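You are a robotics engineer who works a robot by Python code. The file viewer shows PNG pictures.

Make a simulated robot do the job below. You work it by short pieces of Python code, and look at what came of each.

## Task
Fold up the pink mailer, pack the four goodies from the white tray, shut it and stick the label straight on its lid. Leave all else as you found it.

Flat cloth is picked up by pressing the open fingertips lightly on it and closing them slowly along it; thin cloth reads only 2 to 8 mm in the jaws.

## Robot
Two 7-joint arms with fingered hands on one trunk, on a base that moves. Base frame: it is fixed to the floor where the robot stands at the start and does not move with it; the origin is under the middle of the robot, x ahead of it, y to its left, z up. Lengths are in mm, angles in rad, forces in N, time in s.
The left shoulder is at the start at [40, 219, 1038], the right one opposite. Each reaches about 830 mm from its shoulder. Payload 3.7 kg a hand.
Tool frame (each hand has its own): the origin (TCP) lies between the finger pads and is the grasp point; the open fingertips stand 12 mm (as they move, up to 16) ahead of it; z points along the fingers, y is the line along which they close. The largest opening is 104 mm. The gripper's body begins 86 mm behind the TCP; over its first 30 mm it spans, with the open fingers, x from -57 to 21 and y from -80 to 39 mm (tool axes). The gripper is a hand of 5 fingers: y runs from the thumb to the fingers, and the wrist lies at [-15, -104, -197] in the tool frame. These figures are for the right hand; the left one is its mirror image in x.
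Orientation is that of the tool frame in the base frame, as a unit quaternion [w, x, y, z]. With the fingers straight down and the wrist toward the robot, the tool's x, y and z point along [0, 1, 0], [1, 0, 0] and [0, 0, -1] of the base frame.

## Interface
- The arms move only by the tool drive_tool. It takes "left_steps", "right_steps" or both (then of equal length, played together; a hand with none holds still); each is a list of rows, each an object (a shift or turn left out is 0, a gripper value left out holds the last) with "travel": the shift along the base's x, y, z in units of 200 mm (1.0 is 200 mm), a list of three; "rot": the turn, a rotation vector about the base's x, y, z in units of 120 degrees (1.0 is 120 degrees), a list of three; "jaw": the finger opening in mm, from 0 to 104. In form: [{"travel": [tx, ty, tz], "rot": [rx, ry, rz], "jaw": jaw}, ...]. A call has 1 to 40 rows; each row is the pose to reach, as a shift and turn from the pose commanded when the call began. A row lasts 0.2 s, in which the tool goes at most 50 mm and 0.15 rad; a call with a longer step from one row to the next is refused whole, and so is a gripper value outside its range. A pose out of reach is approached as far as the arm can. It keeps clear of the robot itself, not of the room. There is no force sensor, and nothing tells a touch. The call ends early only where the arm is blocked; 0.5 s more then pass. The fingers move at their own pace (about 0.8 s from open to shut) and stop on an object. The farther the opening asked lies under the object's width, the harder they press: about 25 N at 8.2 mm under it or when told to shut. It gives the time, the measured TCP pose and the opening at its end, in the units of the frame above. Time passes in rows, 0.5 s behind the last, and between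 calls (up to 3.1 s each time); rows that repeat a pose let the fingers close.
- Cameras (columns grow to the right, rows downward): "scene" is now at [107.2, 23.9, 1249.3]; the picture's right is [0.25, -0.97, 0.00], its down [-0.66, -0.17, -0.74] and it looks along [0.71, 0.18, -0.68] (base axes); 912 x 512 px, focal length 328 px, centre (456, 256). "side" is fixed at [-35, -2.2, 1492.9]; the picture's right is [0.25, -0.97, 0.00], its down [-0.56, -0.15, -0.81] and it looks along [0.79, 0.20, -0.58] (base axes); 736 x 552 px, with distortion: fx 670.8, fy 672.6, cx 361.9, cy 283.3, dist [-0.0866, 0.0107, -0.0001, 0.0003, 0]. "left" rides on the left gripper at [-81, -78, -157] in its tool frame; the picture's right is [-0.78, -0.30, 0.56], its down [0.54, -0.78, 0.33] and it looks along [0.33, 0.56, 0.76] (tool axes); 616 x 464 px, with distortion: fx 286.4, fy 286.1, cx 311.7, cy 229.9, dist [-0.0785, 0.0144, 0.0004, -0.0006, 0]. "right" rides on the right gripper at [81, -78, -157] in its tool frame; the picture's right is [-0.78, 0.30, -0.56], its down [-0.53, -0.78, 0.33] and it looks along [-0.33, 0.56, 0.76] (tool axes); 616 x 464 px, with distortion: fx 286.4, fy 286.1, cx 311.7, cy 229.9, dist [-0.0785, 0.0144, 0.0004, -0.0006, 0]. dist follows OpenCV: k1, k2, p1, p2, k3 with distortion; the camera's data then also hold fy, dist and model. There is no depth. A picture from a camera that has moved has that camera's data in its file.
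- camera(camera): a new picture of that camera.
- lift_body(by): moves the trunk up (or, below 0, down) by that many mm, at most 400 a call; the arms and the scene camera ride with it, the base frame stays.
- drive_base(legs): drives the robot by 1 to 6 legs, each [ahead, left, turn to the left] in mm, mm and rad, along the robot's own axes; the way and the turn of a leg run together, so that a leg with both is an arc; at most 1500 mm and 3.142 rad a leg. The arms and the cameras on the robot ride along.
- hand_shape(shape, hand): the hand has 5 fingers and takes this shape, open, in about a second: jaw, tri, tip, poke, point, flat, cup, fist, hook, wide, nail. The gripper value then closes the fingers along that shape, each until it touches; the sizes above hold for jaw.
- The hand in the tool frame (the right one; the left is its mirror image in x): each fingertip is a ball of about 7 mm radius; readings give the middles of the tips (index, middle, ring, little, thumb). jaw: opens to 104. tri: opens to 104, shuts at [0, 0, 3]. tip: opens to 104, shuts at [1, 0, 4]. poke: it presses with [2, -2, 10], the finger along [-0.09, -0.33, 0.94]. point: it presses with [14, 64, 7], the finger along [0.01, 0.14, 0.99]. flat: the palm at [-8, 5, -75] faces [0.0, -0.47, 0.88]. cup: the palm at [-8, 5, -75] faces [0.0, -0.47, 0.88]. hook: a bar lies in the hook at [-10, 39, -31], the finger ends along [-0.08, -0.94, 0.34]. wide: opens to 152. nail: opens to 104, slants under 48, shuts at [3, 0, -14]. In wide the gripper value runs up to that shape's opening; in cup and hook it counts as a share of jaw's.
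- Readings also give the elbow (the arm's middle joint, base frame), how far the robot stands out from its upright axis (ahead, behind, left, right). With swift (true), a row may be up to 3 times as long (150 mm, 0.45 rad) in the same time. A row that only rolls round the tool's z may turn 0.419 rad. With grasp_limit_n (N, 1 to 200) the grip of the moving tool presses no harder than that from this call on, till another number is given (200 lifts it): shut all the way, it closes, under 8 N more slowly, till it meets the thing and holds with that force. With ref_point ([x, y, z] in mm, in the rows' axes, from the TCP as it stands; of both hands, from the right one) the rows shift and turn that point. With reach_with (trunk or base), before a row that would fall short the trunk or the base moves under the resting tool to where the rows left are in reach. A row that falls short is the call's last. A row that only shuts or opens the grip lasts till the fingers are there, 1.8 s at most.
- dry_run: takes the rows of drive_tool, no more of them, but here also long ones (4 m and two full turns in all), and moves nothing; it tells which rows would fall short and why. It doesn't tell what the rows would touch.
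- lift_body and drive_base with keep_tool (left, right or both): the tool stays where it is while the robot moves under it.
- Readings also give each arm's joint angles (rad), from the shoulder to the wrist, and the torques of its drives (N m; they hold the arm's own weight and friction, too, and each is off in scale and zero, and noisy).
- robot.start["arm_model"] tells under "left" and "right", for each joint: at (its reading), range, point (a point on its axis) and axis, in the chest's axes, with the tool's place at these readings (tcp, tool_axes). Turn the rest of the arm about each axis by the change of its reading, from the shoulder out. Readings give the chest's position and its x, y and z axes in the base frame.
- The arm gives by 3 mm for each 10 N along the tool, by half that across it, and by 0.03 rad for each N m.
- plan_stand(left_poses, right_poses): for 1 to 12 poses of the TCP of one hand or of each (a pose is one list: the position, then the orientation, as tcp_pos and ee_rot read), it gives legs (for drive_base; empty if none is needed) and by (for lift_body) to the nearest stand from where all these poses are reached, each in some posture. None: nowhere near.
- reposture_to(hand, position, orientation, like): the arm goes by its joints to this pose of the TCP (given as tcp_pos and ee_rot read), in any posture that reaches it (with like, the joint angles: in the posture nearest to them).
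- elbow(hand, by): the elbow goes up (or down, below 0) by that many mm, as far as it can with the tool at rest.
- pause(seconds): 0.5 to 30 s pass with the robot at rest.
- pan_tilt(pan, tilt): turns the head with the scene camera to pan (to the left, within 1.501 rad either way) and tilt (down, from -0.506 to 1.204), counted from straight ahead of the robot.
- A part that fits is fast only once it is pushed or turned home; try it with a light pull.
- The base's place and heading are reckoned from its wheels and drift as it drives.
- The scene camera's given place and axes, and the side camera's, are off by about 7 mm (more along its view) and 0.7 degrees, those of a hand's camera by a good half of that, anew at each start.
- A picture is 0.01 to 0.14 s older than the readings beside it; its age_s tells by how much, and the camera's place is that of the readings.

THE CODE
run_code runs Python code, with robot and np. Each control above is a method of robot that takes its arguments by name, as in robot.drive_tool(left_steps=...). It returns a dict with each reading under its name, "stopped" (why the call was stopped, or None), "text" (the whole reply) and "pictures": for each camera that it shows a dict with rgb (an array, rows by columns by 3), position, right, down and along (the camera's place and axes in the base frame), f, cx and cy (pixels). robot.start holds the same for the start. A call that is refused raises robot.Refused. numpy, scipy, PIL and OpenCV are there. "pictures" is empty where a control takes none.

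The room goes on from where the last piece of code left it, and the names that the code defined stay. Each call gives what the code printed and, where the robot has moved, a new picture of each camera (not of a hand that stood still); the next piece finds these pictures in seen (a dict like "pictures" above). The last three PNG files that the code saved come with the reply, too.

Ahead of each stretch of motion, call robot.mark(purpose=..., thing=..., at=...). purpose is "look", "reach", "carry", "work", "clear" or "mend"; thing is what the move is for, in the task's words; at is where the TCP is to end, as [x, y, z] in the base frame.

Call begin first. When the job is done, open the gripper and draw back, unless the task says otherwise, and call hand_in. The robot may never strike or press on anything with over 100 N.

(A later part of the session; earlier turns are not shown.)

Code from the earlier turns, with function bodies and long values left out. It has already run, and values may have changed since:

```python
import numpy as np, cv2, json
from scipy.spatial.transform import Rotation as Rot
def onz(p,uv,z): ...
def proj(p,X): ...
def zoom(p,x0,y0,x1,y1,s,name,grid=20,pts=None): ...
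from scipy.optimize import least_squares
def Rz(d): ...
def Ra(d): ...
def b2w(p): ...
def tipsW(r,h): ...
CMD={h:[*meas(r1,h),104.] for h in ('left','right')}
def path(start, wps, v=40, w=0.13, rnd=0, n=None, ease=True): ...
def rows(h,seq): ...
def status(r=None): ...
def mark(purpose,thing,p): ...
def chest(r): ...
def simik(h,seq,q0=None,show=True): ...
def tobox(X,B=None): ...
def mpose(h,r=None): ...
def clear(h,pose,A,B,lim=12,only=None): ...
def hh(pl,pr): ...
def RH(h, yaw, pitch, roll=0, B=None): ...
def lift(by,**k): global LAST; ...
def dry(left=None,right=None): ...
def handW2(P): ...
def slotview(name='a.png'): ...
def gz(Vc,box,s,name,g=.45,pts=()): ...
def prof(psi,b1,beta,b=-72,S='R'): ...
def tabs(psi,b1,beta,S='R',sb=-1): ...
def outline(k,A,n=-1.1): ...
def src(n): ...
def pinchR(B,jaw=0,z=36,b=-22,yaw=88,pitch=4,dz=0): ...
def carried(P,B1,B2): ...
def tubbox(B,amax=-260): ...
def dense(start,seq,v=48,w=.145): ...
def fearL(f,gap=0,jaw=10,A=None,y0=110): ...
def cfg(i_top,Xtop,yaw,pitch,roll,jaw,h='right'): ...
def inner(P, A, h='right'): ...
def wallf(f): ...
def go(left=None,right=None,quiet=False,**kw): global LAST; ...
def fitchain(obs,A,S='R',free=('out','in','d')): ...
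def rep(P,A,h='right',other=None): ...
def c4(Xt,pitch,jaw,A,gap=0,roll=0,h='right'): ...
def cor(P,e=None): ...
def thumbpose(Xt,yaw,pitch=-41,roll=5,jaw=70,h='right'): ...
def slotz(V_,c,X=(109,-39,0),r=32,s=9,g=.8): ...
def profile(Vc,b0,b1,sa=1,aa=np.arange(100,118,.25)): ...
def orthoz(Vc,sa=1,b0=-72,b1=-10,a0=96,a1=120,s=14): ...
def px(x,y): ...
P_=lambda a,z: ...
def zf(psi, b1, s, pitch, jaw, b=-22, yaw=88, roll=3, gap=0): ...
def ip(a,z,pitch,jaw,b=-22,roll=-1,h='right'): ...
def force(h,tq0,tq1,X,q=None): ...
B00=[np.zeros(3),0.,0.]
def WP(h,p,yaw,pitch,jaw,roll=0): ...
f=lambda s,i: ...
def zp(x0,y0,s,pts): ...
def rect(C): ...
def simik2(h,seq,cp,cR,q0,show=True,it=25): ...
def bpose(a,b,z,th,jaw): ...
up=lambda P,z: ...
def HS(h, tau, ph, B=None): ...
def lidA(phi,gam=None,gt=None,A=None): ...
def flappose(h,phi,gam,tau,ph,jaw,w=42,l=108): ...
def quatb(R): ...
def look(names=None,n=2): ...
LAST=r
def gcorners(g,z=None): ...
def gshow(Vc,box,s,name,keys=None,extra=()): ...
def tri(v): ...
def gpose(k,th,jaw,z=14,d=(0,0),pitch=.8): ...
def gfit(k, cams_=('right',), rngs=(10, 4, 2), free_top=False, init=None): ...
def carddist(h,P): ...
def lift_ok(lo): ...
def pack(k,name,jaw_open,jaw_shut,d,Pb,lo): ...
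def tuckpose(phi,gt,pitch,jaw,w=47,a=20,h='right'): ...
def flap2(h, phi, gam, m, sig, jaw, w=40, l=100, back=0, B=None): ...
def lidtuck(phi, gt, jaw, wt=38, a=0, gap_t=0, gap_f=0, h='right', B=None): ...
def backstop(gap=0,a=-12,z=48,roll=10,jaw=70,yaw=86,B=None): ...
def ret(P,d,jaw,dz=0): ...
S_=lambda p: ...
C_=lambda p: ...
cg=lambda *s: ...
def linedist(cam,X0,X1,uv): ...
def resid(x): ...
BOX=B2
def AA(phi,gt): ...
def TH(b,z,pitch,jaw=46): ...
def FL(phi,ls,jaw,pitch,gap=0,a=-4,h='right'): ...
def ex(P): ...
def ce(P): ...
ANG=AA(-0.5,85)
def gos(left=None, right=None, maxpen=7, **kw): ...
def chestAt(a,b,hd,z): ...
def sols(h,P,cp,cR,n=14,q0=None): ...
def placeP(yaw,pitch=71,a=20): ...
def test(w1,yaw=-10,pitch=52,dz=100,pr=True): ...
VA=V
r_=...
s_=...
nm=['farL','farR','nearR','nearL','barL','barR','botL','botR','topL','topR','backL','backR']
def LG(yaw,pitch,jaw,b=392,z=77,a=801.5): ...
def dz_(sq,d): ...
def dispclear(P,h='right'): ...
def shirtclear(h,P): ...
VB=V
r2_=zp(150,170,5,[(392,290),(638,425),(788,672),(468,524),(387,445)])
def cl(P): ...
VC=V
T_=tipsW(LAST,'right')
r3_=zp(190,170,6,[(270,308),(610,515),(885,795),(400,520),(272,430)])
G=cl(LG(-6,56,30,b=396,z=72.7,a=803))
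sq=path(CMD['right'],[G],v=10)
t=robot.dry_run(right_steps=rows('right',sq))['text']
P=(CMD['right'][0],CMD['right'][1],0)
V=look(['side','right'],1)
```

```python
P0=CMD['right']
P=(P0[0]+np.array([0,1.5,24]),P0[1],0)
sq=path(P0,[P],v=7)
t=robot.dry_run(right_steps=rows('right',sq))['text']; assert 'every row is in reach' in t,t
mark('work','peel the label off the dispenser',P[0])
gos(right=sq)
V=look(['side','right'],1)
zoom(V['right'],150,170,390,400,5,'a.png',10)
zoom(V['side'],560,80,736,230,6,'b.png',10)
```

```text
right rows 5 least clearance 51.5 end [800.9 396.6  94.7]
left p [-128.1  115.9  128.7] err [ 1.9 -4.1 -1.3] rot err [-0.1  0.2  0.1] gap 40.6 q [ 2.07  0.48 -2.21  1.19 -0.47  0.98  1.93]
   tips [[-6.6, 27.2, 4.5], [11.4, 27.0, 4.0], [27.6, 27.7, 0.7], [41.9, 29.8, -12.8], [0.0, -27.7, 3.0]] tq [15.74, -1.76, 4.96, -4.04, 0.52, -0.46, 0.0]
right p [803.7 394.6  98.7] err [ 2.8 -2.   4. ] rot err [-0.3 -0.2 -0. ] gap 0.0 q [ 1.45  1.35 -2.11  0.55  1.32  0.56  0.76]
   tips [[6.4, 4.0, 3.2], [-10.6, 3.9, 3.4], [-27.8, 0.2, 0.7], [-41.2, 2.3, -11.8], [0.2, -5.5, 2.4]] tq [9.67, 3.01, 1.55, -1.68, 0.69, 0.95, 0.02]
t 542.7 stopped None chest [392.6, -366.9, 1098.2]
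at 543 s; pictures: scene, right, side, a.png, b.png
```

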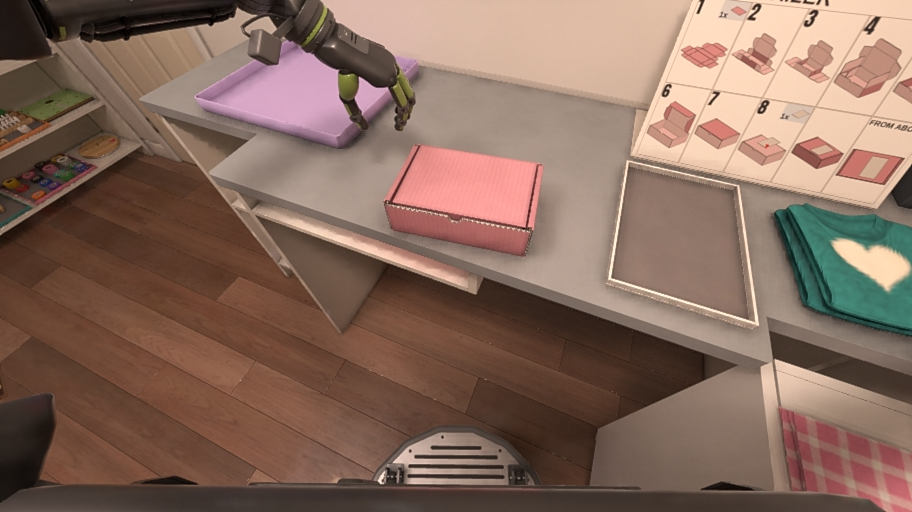

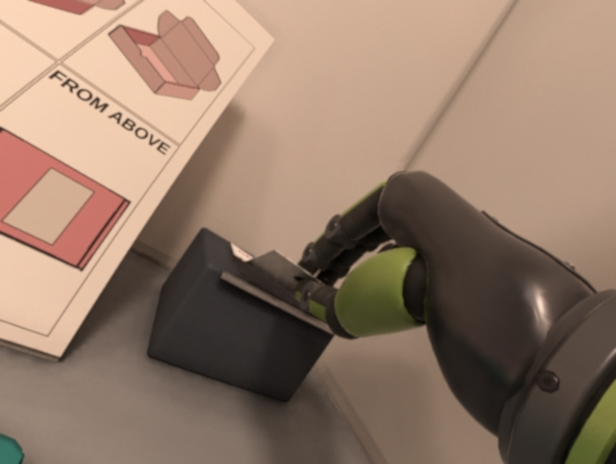

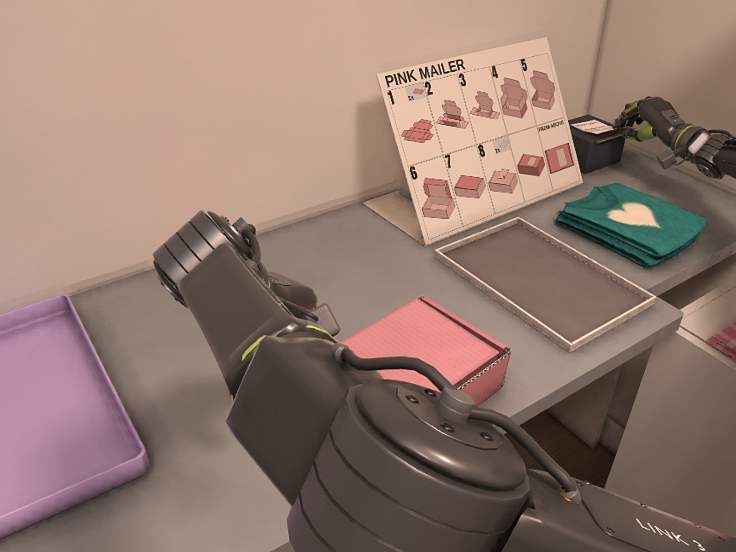

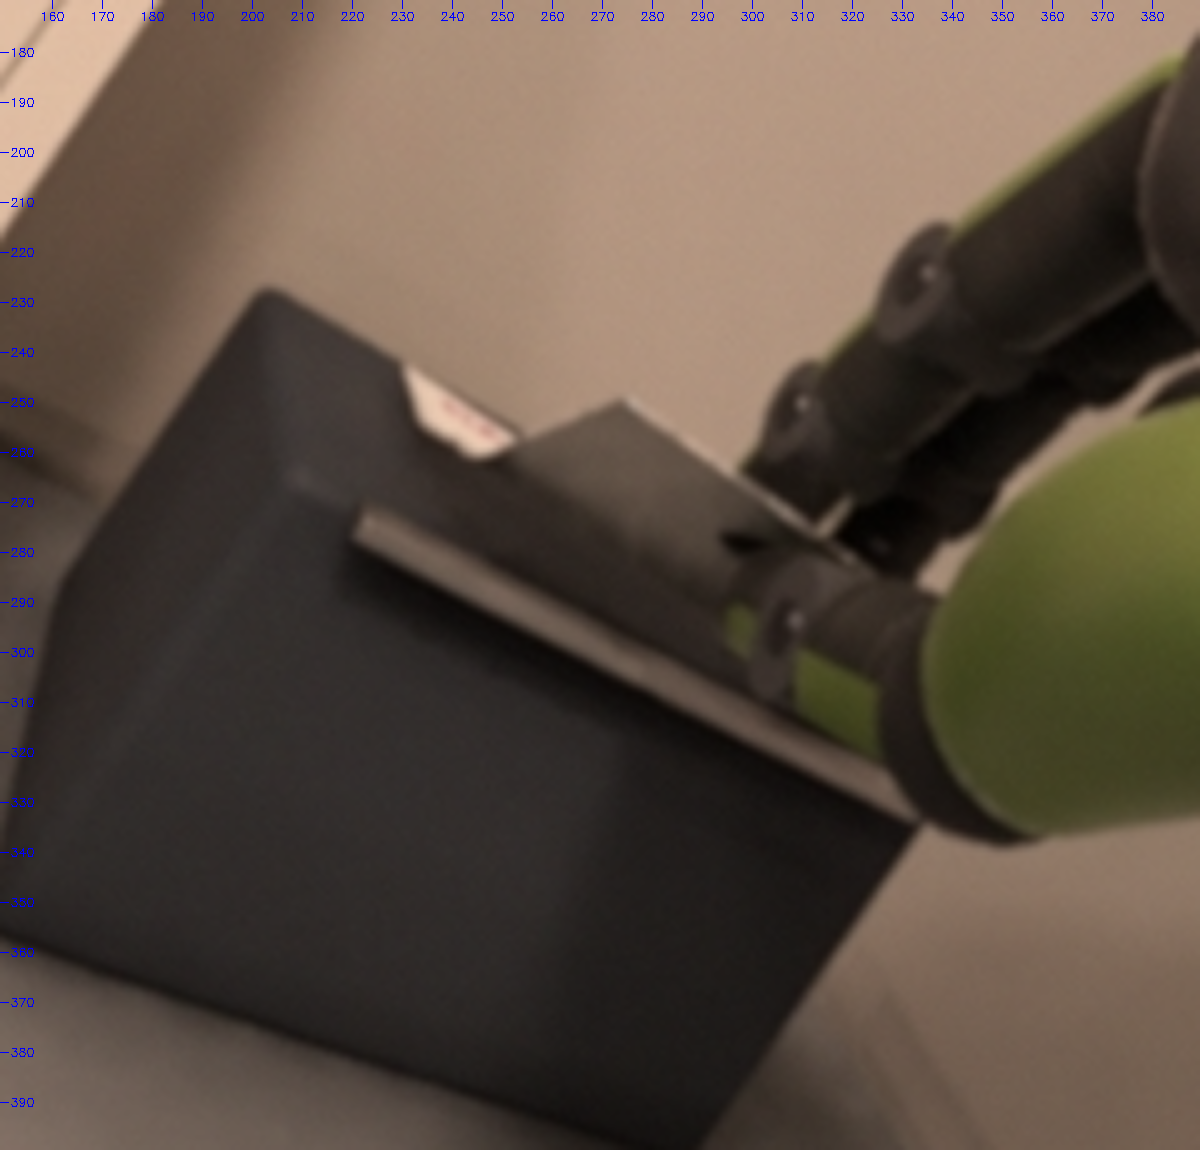

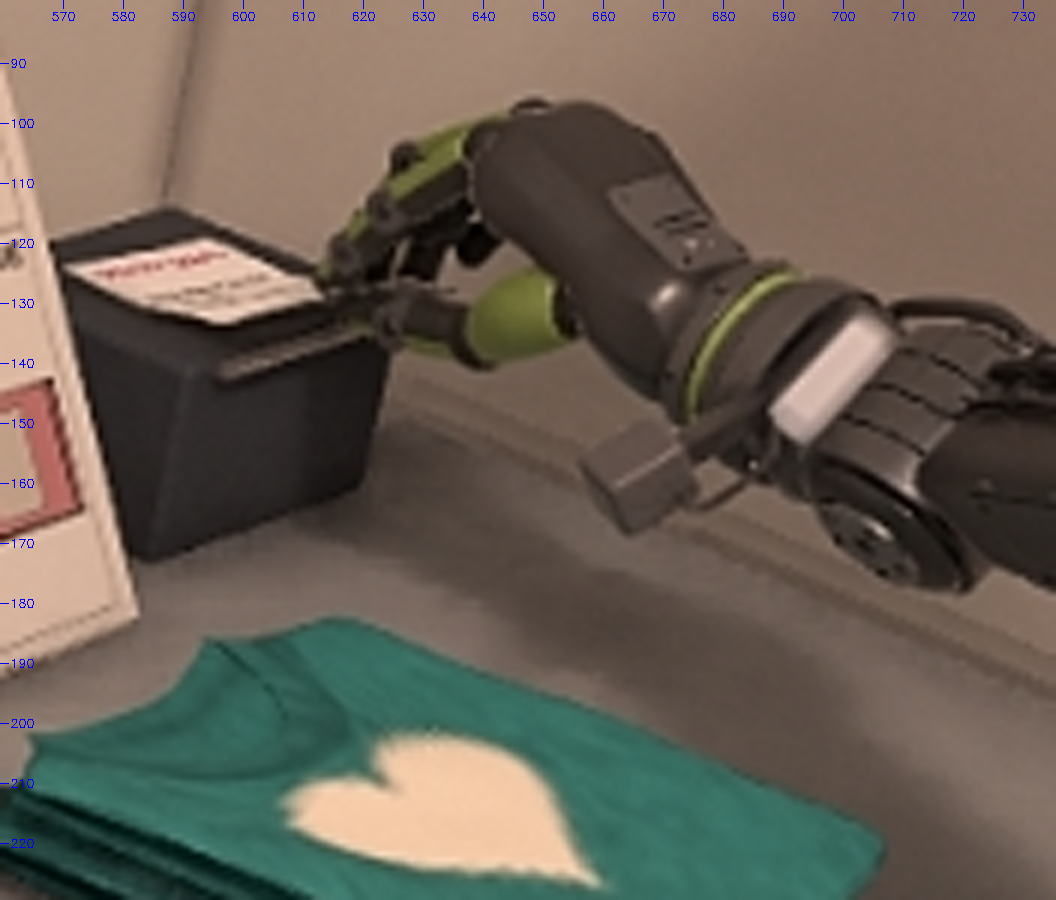

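```python
P0=CMD['right']
w=[(P0[0]+np.array([0,-2,35]),RH('right',-6,61,0,B00),0),(P0[0]+np.array([-5,-35,85]),RH('right',-6,74,0,B00),0)]
sq=path(P0,w,v=16,w=.07,rnd=1)
t=robot.dry_run(right_steps=rows('right',sq))['text']; assert 'every row is in reach' in t,t
print([shirtclear('right',P) for P in sq])
mark('carry','label',sq[-1][0])
gos(right=sq)
V=look(['side','right','scene'],2); VD=V
zoom(V['right'],150,150,390,380,5,'a.png',10)
zoom(V['side'],560,40,736,190,6,'b.png',10)
```

```text
[45, 51, 54, 55, 54, 54, 53]
right rows 7 least clearance 76.0 end [795.9 361.6 179.7]
left p [-128.2  116.1  128.6] err [ 1.8 -3.9 -1.4] rot err [-0.1  0.2  0.1] gap 40.6 q [ 2.07  0.48 -2.21  1.19 -0.47  0.98  1.93]
   tips [[-6.6, 27.2, 4.5], [11.4, 27.0, 4.0], [27.6, 27.7, 0.7], [41.9, 29.8, -12.8], [0.0, -27.7, 3.0]] tq [15.7, -1.98, 4.97, -4.56, 0.52, -0.52, 0.06]
right p [797.3 361.2 185. ] err [ 1.4 -0.5  5.3] rot err [-0.2 -0.1 -0.2] gap 0.0 q [ 1.52  1.56 -1.93  0.88  1.52  0.71  0.33]
   tips [[6.4, 4.0, 3.2], [-9.7, 4.0, 5.1], [-27.6, -1.5, -0.8], [-41.2, 2.3, -11.8], [0.7, -7.1, 2.1]] tq [6.96, 0.52, 2.84, -1.37, 0.22, 1.27, 0.1]
t 544.4 stopped None chest [392.6, -367.1, 1098.2]
at 544 s; pictures: scene, right, side, a.png, b.png
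```

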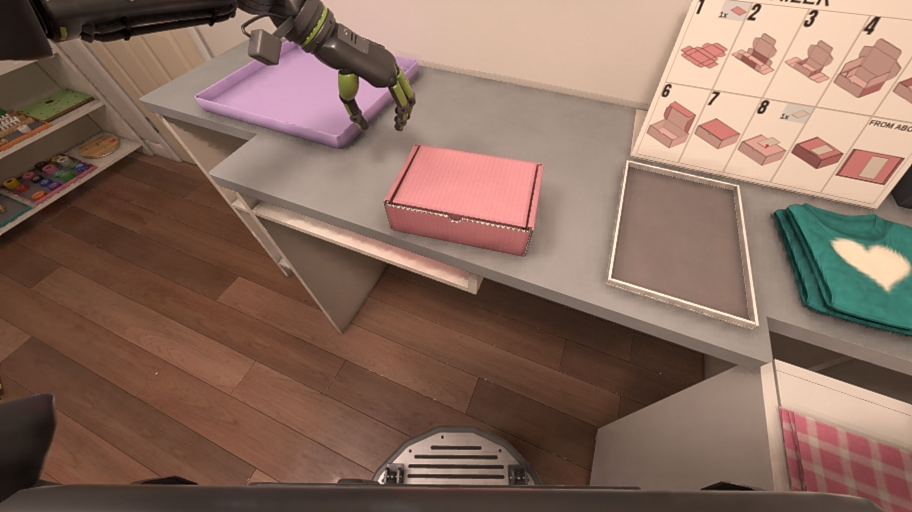

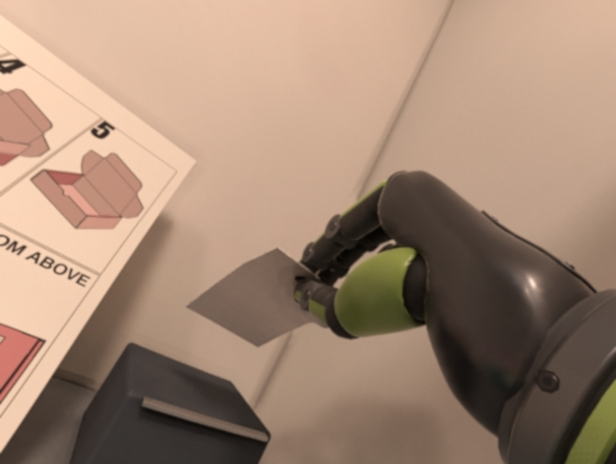

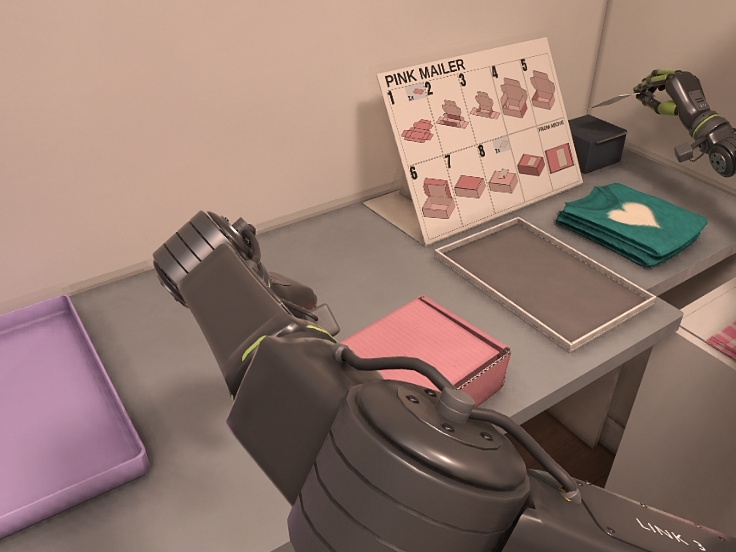

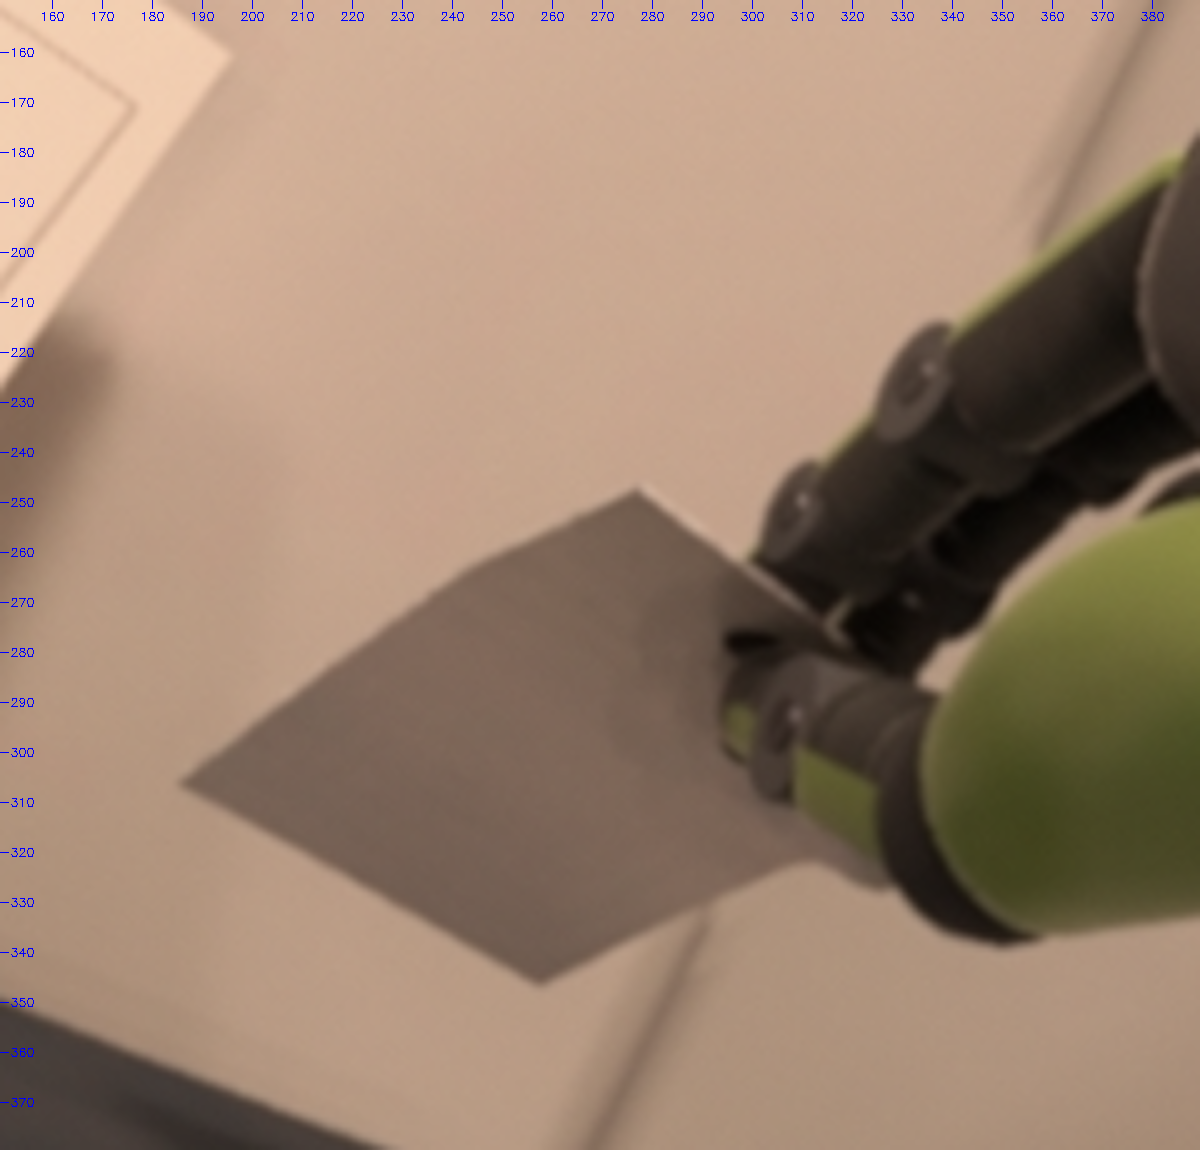

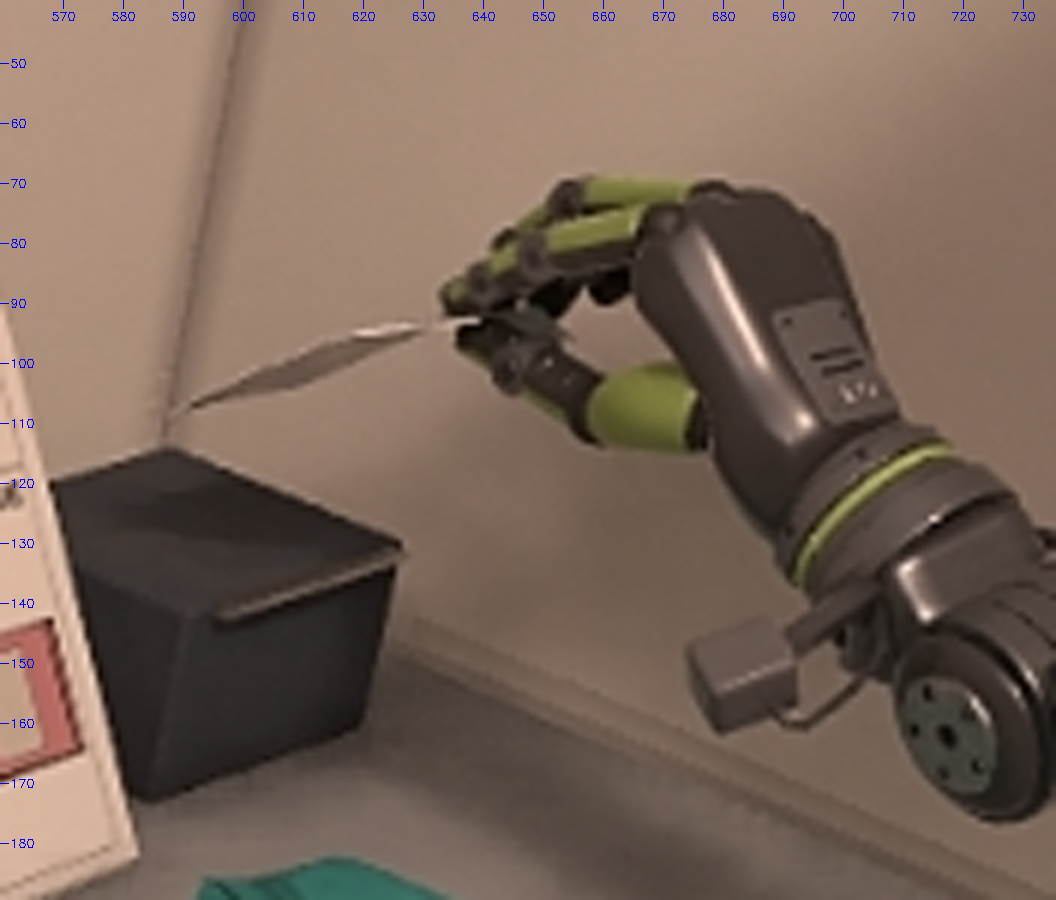

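```python
LW,LL=75.,112.
def labpts(x):
    # x: origin (middle of near edge) 3, rotvec 3, two hinge angles; label frame: X across, Y along (near->far), Z up(face)
    R=Rot.from_rotvec(x[3:6]).as_matrix(); c=np.array(x[:3]); out=[]; ang=0
    for k in range(4):
        out+= [c-R[:,0]*LW/2,c+R[:,0]*LW/2]
        if k in (1,2): ang+=x[5+k]
        c=c+(R[:,1]*np.cos(ang)-R[:,2]*np.sin(ang))*LL/3
    return np.array(out) # nearL nearR h1L h1R h2L h2R farL farR
Pm=mpose('right')
obs=[('right',0,(638,487)),('right',2,(478,565)),('right',6,(178,783)),('right',7,(541,987))]
def fitlab(V,obs,lines,x0,Pm=None):
    def res(x):
        X=labpts(x); r=[]
        for c,i,uv in obs: r+=list((proj(V[c],X[i][None])[0]-uv)*(1 if c!='side' else .7))
        for c,i,j,uv in lines: r.append(linedist(V[c],X[i],X[j],np.array(uv)))
        if Pm is not None:
            R=Rot.from_rotvec(x[3:6]).as_matrix(); pin=Pm[0]+Pm[1]@np.array([0,-1.,3]); r.append((pin-x[:3])@R[:,2]/1.5)
        r+=list((x[6:]-x0[6:])/.3)
        return np.array(r)
    s=least_squares(res,x0); return s.x,s.fun
obs=[(c,i,np.array(zp(150,150,5,[uv])[0])-(1.8,-1.3)) for c,i,uv in obs]+[('side',6,np.array(zp(560,40,6,[(184,409)])[0])-(2.4,-1))]
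lines=[('right',0,1,np.array(zp(150,150,5,[(820,615)])[0])-(1.8,-1.3)),('right',5,7,np.array(zp(150,150,5,[(650,935)])[0])-(1.8,-1.3)),('right',3,5,np.array(zp(150,150,5,[(790,868)])[0])-(1.8,-1.3))]
x0=np.r_[Pm[0]+[0,-11,3],Rot.from_matrix(Ra(-20)).as_rotvec(),.2,.1]
xl,f=fitlab(V,obs,lines,x0,Pm); print(f.round(1)); print(xl[:3].round(1),np.degrees(Rot.from_rotvec(xl[3:6]).as_euler('ZXY')).round(1),np.degrees(xl[6:]).round(1))
X=labpts(xl); print(X.round(1)); print('tool',((X-Pm[0])@Pm[1]).round(1))
```

```text
[ 1.3 -0.8 -0.9 -0.1  1.   0.2  0.1  0.1 -1.4  1.  -1.   0.3 -1.   1.1
  0.4 -0.5]
[798.9 352.7 185.9] [  2.5 -22.3   4.3] [18.  -3.5]
[[761.5 352.2 188.5]
 [836.3 353.3 183.3]
 [760.  386.7 174.3]
 [834.8 387.8 169.1]
 [757.9 415.1 150.2]
 [832.7 416.2 145. ]
 [755.9 445.  127.9]
 [830.8 446.  122.6]]
tool [[ 34.6  -0.2 -13.3]
 [-39.6  -2.8  -3. ]
 [ 39.9  -4.2  23.5]
 [-34.4  -6.8  33.7]
 [ 45.1 -19.6  57.1]
 [-29.2 -22.2  67.4]
 [ 50.3 -32.9  91.6]
 [-23.9 -35.5 101.9]]
at 544 s; pictures: none, as the robot has not moved
```

```python
V=look(['side','scene','left'],2); VE=V
zoom(V['scene'],375,135,555,265,6,'a.png',10)
zoom(V['left'],300,0,530,275,4,'b.png',10)
zoom(V['side'],330,285,530,415,6,'c.png',10)
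```

```text
at 544 s; pictures: a.png, b.png, c.png
```

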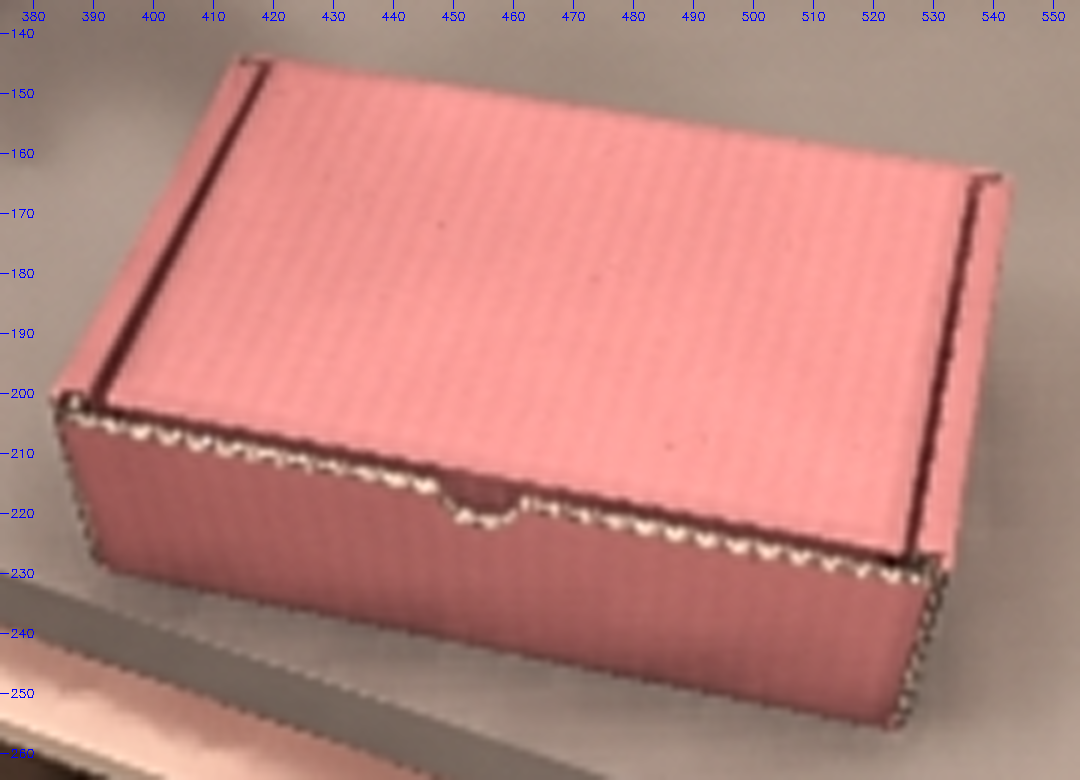

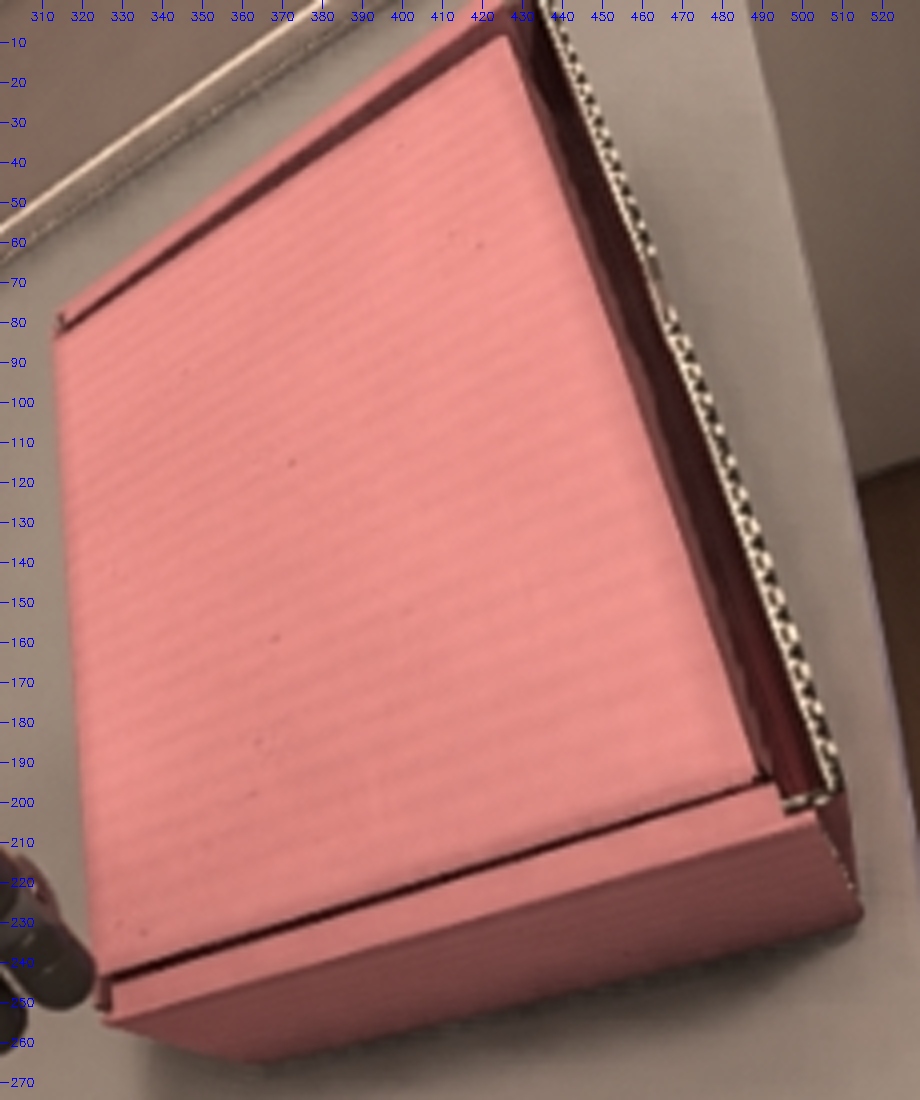

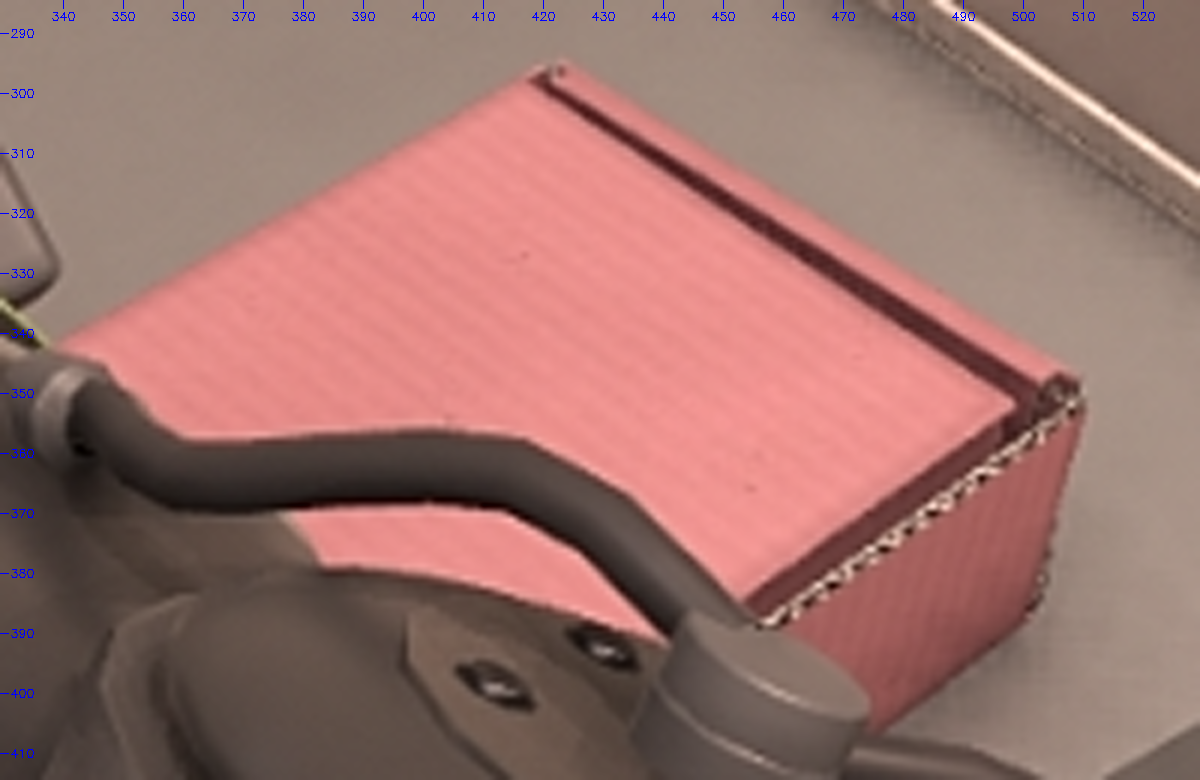

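```python
sc_=zp(375,135,6,[(271,60),(972,177),(905,552),(105,402),(97,566),(897,730)])
lf_=zp(300,0,4,[(97,978),(56,338),(505,33),(762,774),(864,915),(0,0)])
sd_=zp(330,285,6,[(0,0),(528,80),(1020,402),(0,0),(0,0),(1030,620)])
LC=[]
for n_,a_,b_,c_ in zip(['BL','BR','FR','FL','botFL','botFR'],sc_,lf_,sd_):
    v=[(V['scene'],a_)]+([(V['left'],b_)] if n_!='botFR' else [])+([(V['side'],c_)] if c_[0]>331 else [])
    X=tri(v); LC.append(X); print(n_,X.round(1),tobox(X,BOX).round(1),[(proj(c,X[None])[0]-u).round(1) for c,u in v],'scene z=66',tobox(onz(V['scene'],a_,66.5 if n_[0]!='b' else -2),BOX).round(1),'left',tobox(onz(V['left'],b_,66.5),BOX).round(1))
LC=np.array(LC)
for i,j in [(0,1),(3,2),(3,0),(2,1)]: d=LC[j]-LC[i]; print(np.degrees(np.arctan2(d[1],d[0])).round(1),np.linalg.norm(d).round(1))
print(LC[:4].mean(0))
```

```text
BL [-86.  158.9  71.3] [-107.4   70.8   71.3] [array([ 0.3, -0.6]), array([1.2, 0.4])] scene z=66 [[-110.    75.3   66.5]] left [[-104.6   76.1   66.5]]
BR [123.  189.8  69.3] [103.9  72.   69.3] [array([ 0.5, -0.8]), array([ 1.2, -0.1]), array([-0.4,  0.1])] scene z=66 [[103.5  73.3  66.5]] left [[109.4  76.2  66.5]]
FR [144.3  48.3  64.1] [105.1 -71.1  64.1] [array([ 0.4, -0.1]), array([ 1.1, -0.6]), array([-0.9, -0.3])] scene z=66 [[104.4 -73.4  66.5]] left [[102.1 -70.2  66.5]]
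FL [-64.4  17.8  65.1] [-105.8  -71.9   65.1] [array([ 0.6, -0.5]), array([1.8, 0.8])] scene z=66 [[-105.7  -74.4   66.5]] left [[-105.5  -71.1   66.5]]
botFL [-74.5  10.6   1.9] [-116.9  -77.5    1.9] [array([ 0.8, -0.5]), array([1.9, 0.9])] scene z=66 [[-119.6  -76.    -2. ]] left [[-133.8  -79.2   66.5]]
botFR [153.8  42.4   0.4] [113.7 -78.3   0.4] [array([-0.1,  0.2]), array([-0.2, -0.3])] scene z=66 [[113.9 -76.   -2. ]] left [[317.5  93.4  66.5]]
8.4 211.3
8.3 210.9
98.7 142.9
98.6 143.2
[ 29.24205241 103.69265049  67.47498678]
at 544 s; pictures: none, as the robot has not moved
```

```python
BOX=[np.array([29.2,101.5,0]),8.4,0.]; ANG={**ANG,'back':88,'lid':93.3,'tuck':84,'front':85}
LCn=np.array([29.2,103.7,67.3]); LYAW=8.45
RL=Rz(LYAW)@Ra(1.7)
def lidW(p): return LCn+RL@np.array(p,float)
def tolid(X): return (np.array(X)-LCn)@RL
print(tolid(LC[:4]).round(1))
Rlab=Rot.from_rotvec(xl[3:6]).as_matrix()
Rin=Pm[1].T@Rlab; pin_=Pm[1].T@(xl[:3]-Pm[0])   # first strip in the tool frame
print(pin_.round(1))
def holdP(near,s,dyaw=0,jaw=0):
    # near: middle of the label's near edge in lid coordinates; s: slope of the first strip
    Rl=RL@Rz(dyaw)@Ra(-s); R=Rl@Rin.T; return (lidW(near)-R@pin_,R,jaw)
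def shape(s,h1=18,h2=-3.5):
    a=np.radians([s,s+h1,s+h1+h2]); return LL/3*np.cos(a).sum(),LL/3*np.sin(a).sum()
dh,dv=shape(24); print(dh,dv)
HV=holdP((19.5,56-dh,dv+18),24); print(HV[0].round(1),clear('right',HV,ANG,BOX,60))
def carry(dz):
    S=(CMD['right'][0]+[0,0,dz],CMD['right'][1],0)
    w=[WP('right',(650,275,200+dz*.7),-8,72,0),WP('right',(400,262,200+dz*.4),-8,72,0),(np.array([190,140,185+dz*.15]),HV[1],0),cl(HV)]
    return path(S,w,v=38,w=.1,rnd=2)
cp,cR=chest(LAST)
for dz in (0,105):
    sq=carry(dz); o=simik2('right',sq,cp+[0,0,dz],cR,LAST['right_joint angles'])
    print([tuple(x[4][3].round(0).tolist()) for x in o[::3]])
    dry(right=dz_(sq,-dz))
```

```text
[[-1.059e+02  7.160e+01  1.900e+00]
 [ 1.055e+02  7.140e+01 -1.000e-01]
 [ 1.057e+02 -7.180e+01 -1.000e+00]
 [-1.052e+02 -7.130e+01 -1.000e-01]]
[-2.5 -1.5 -8.1]
91.06714175896995 63.406257080031715
[ 51.4  77.7 146.7] {'front': (41.1, (-2, -42, -51)), 'lid': (48.1, (-1, -39, -46)), 'tuck': (48.2, (-1, -39, -46))}
right max err 0.0 0.000 min margin 0.14 at row 15 [ 0.91  0.95 -1.22  2.37  2.36  1.68 -1.79] end [ 0.5   0.05 -1.09  1.97  1.74  1.46 -2.19] elbow [ 332. -110.  -40.]
[(689.0, -133.0, 228.0), (708.0, -197.0, 243.0), (706.0, -186.0, 249.0), (684.0, -122.0, 230.0), (637.0, -54.0, 191.0), (562.0, -12.0, 117.0), (452.0, -28.0, 21.0), (347.0, -93.0, -34.0)]
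23 rows: every row is in reach
right max err 0.0 0.000 min margin 0.28 at row 14 [ 0.77  1.02 -1.3   2.24  2.21  1.64 -1.55] end [ 0.32  0.08 -1.08  1.75  1.55  1.4  -1.86] elbow [ 361. -155.   41.]
[(688.0, -132.0, 333.0), (706.0, -188.0, 349.0), (702.0, -170.0, 350.0), (676.0, -106.0, 323.0), (627.0, -51.0, 268.0), (562.0, -37.0, 181.0), (473.0, -76.0, 90.0), (377.0, -140.0, 45.0)]
23 rows: every row is in reach
at 544 s; pictures: scene, side
```

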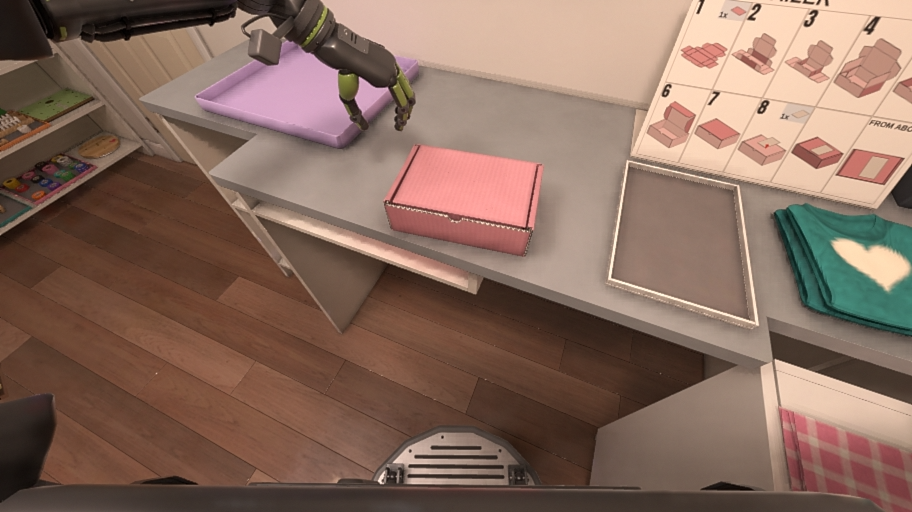

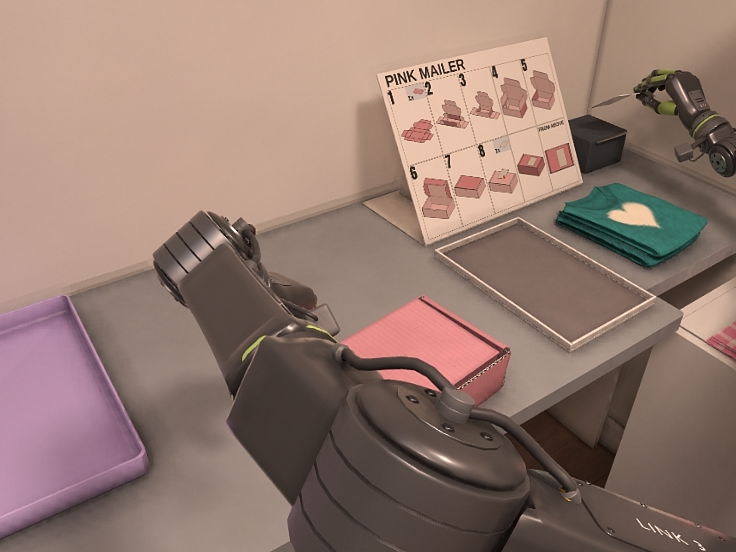

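```python
mark('carry','label',CMD['right'][0]+[0,0,112])
lift(112)
S=CMD['right']
w=[WP('right',(650,275,285),-8,72,0),WP('right',(400,255,265),-8,72,0),(np.array([190,130,230.]),HV[1],0),cl((HV[0]+[0,0,12],HV[1],0))]
cs=path(S,w,v=38,w=.1,rnd=2); o=simik('right',cs)
print([(i,tuple(x[4][3].round(0).tolist())) for i,x in enumerate(o) if i%2==0]); dry(right=cs)
k=15; print(cs[k-1][0])
mark('carry','label',cs[-1][0])
gos(right=cs[:k])
print('elbow',b2w(LAST['right_elbow']),o[k-1][4][3])
```

```text
left p [-127.4  114.3  240.4] err [ 2.6 -5.7 -1.6] rot err [-0.1  0.2  0.1] gap 40.6 q [ 2.08  0.48 -2.21  1.19 -0.48  0.98  1.93]
   tips [[-6.6, 27.2, 4.5], [11.4, 27.0, 4.0], [27.6, 27.7, 0.7], [41.9, 29.8, -12.8], [0.0, -27.7, 3.0]] tq [16.14, -1.24, 5.06, -3.83, 0.48, -0.38, 0.1]
right p [797.5 361.2 297. ] err [ 1.6 -0.4  5.3] rot err [-0.3 -0.1  0.1] gap 0.0 q [ 1.48  1.57 -1.88  0.89  1.51  0.71  0.33]
   tips [[6.4, 4.0, 3.2], [-11.0, 3.1, 3.6], [-26.6, -1.6, -0.9], [-41.2, 2.3, -11.8], [0.7, -7.1, 2.1]] tq [7.24, 2.21, 3.0, -0.68, 0.24, 1.21, 0.01]
t 546.3 stopped None chest [393.0, -364.8, 1207.1]
right max err 0.0 0.000 min margin 0.20 at row 14 [ 0.81  1.04 -1.3   2.31  2.25  1.67 -1.61] end [ 0.32  0.08 -1.09  1.78  1.56  1.4  -1.88]
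[(0, (688.0, -133.0, 338.0)), (2, (704.0, -180.0, 350.0)), (4, (706.0, -194.0, 358.0)), (6, (702.0, -176.0, 358.0)), (8, (689.0, -135.0, 343.0)), (10, (665.0, -89.0, 318.0)), (12, (631.0, -51.0, 280.0)), (14, (587.0, -31.0, 224.0)), (16, (531.0, -37.0, 156.0)), (18, (466.0, -70.0, 95.0)), (20, (404.0, -115.0, 58.0)), (22, (359.0, -151.0, 45.0))]
23 rows: every row is in reach
[289.18770155 189.04029854 246.53128359]
right rows 15 least clearance 99 end [289.2 189.  246.5]
left p [-128.5  114.6  240.9] err [ 1.5 -5.4 -1.1] rot err [-0.1  0.2  0.1] gap 40.6 q [ 2.08  0.48 -2.21  1.19 -0.48  0.98  1.94]
   tips [[-6.6, 27.2, 4.5], [11.4, 27.0, 4.0], [27.6, 27.7, 0.7], [41.9, 29.8, -12.8], [0.0, -27.7, 3.0]] tq [15.81, -1.55, 5.33, -3.99, 0.51, -0.52, 0.1]
right p [289.8 188.8 250. ] err [ 0.6 -0.3  3.5] rot err [-0.3 -0.4 -0.1] gap 0.0 q [ 1.34  1.05 -1.88  2.33  2.41  1.87 -1.42]
   tips [[4.8, 5.0, 4.4], [-10.9, 3.1, 3.2], [-26.6, -1.6, -0.9], [-41.2, 2.3, -11.8], [0.4, -7.5, 1.9]] tq [11.97, 1.8, 2.94, 1.75, -1.43, 0.45, 0.13]
t 550.4 stopped None chest [391.1, -365.4, 1205.1]
elbow [572.4409374   -0.91946991 297.4       ] [586.86988994 -30.98407399 224.41768208]
at 550 s; pictures: scene, right, left, side
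```

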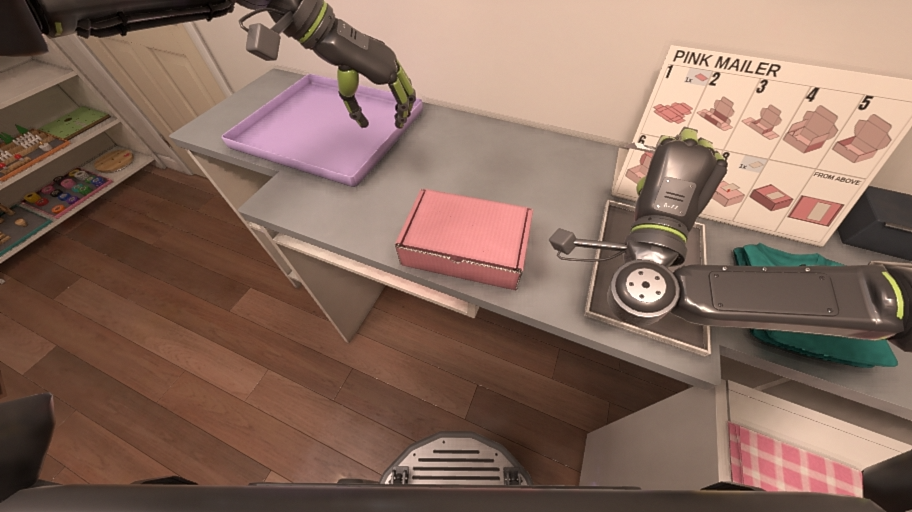

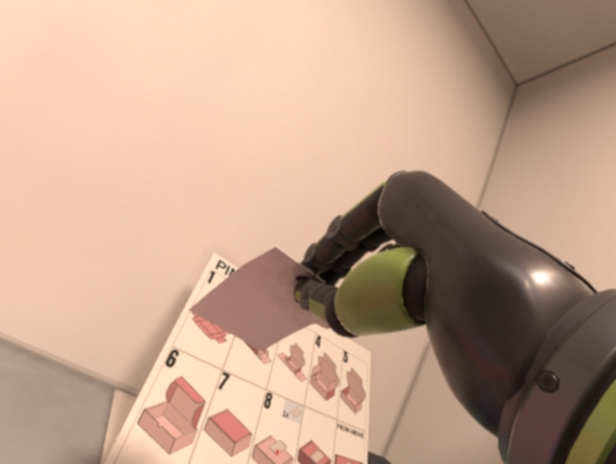

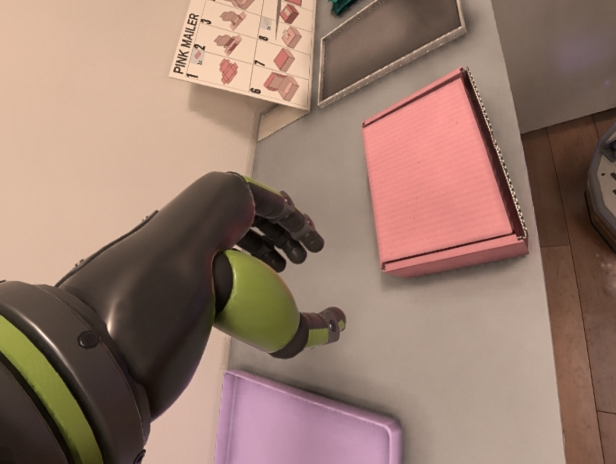

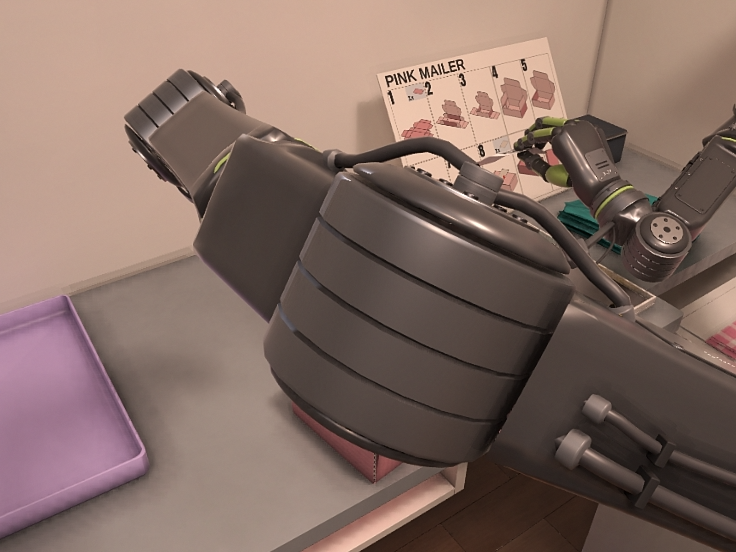

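```python
rest=cs[k:]; o=simik('right',rest); print([tuple(x[4][3].round(0).tolist()) for x in o])
t=robot.dry_run(right_steps=rows('right',rest))['text']; assert 'every row is in reach' in t,t
print(min(hh(mpose('left'),P) for P in rest))
gos(right=rest)
print('elbow',b2w(LAST['right_elbow']))
V=look(['side','right','scene','left'],2); VF=V
zoom(V['right'],130,190,370,420,5,'a.png',10)
zoom(V['left'],330,40,560,290,5,'b.png',10)
zoom(V['scene'],385,150,565,300,6,'c.png',10)
```

```text
right max err 0.0 0.000 min margin 0.13 at row 0 [ 1.13  0.94 -1.69  2.31  2.29  1.87 -1.56] end [ 0.38  0.11 -1.14  1.79  1.61  1.46 -1.89]
[(550.0, 6.0, 254.0), (525.0, 1.0, 210.0), (497.0, -12.0, 166.0), (467.0, -34.0, 127.0), (436.0, -60.0, 95.0), (406.0, -89.0, 72.0), (376.0, -115.0, 58.0), (361.0, -134.0, 50.0)]
139.1944554656384
right rows 8 least clearance 48.9 end [ 49.6  79.7 154.7]
left p [-130.4  114.6  241.1] err [-0.4 -5.4 -0.9] rot err [-0.1  0.2  0.1] gap 40.6 q [ 2.08  0.48 -2.21  1.19 -0.48  0.98  1.94]
   tips [[-6.6, 27.2, 4.5], [11.4, 27.0, 4.0], [27.6, 27.7, 0.7], [41.9, 29.8, -12.8], [0.0, -27.7, 3.0]] tq [15.72, -1.41, 5.2, -4.23, 0.53, -0.56, 0.07]
right p [ 49.7  79.2 161.9] err [ 0.1 -0.5  7.2] rot err [-0.3 -0.1 -0.2] gap 0.0 q [ 0.61  0.19 -1.38  1.81  1.81  1.72 -1.87]
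   tips [[4.8, 5.0, 4.4], [-10.9, 3.1, 3.2], [-26.6, -1.6, -0.9], [-41.2, 2.3, -11.8], [1.2, -6.8, 2.1]] tq [11.58, -3.02, 1.84, 3.7, -1.5, 0.04, 0.09]
t 553.0 stopped None chest [389.6, -365.4, 1209.1]
elbow [360.58183237 -76.62666652  89.        ]
at 553 s; pictures: scene, right, side, a.png, b.png, c.png
```

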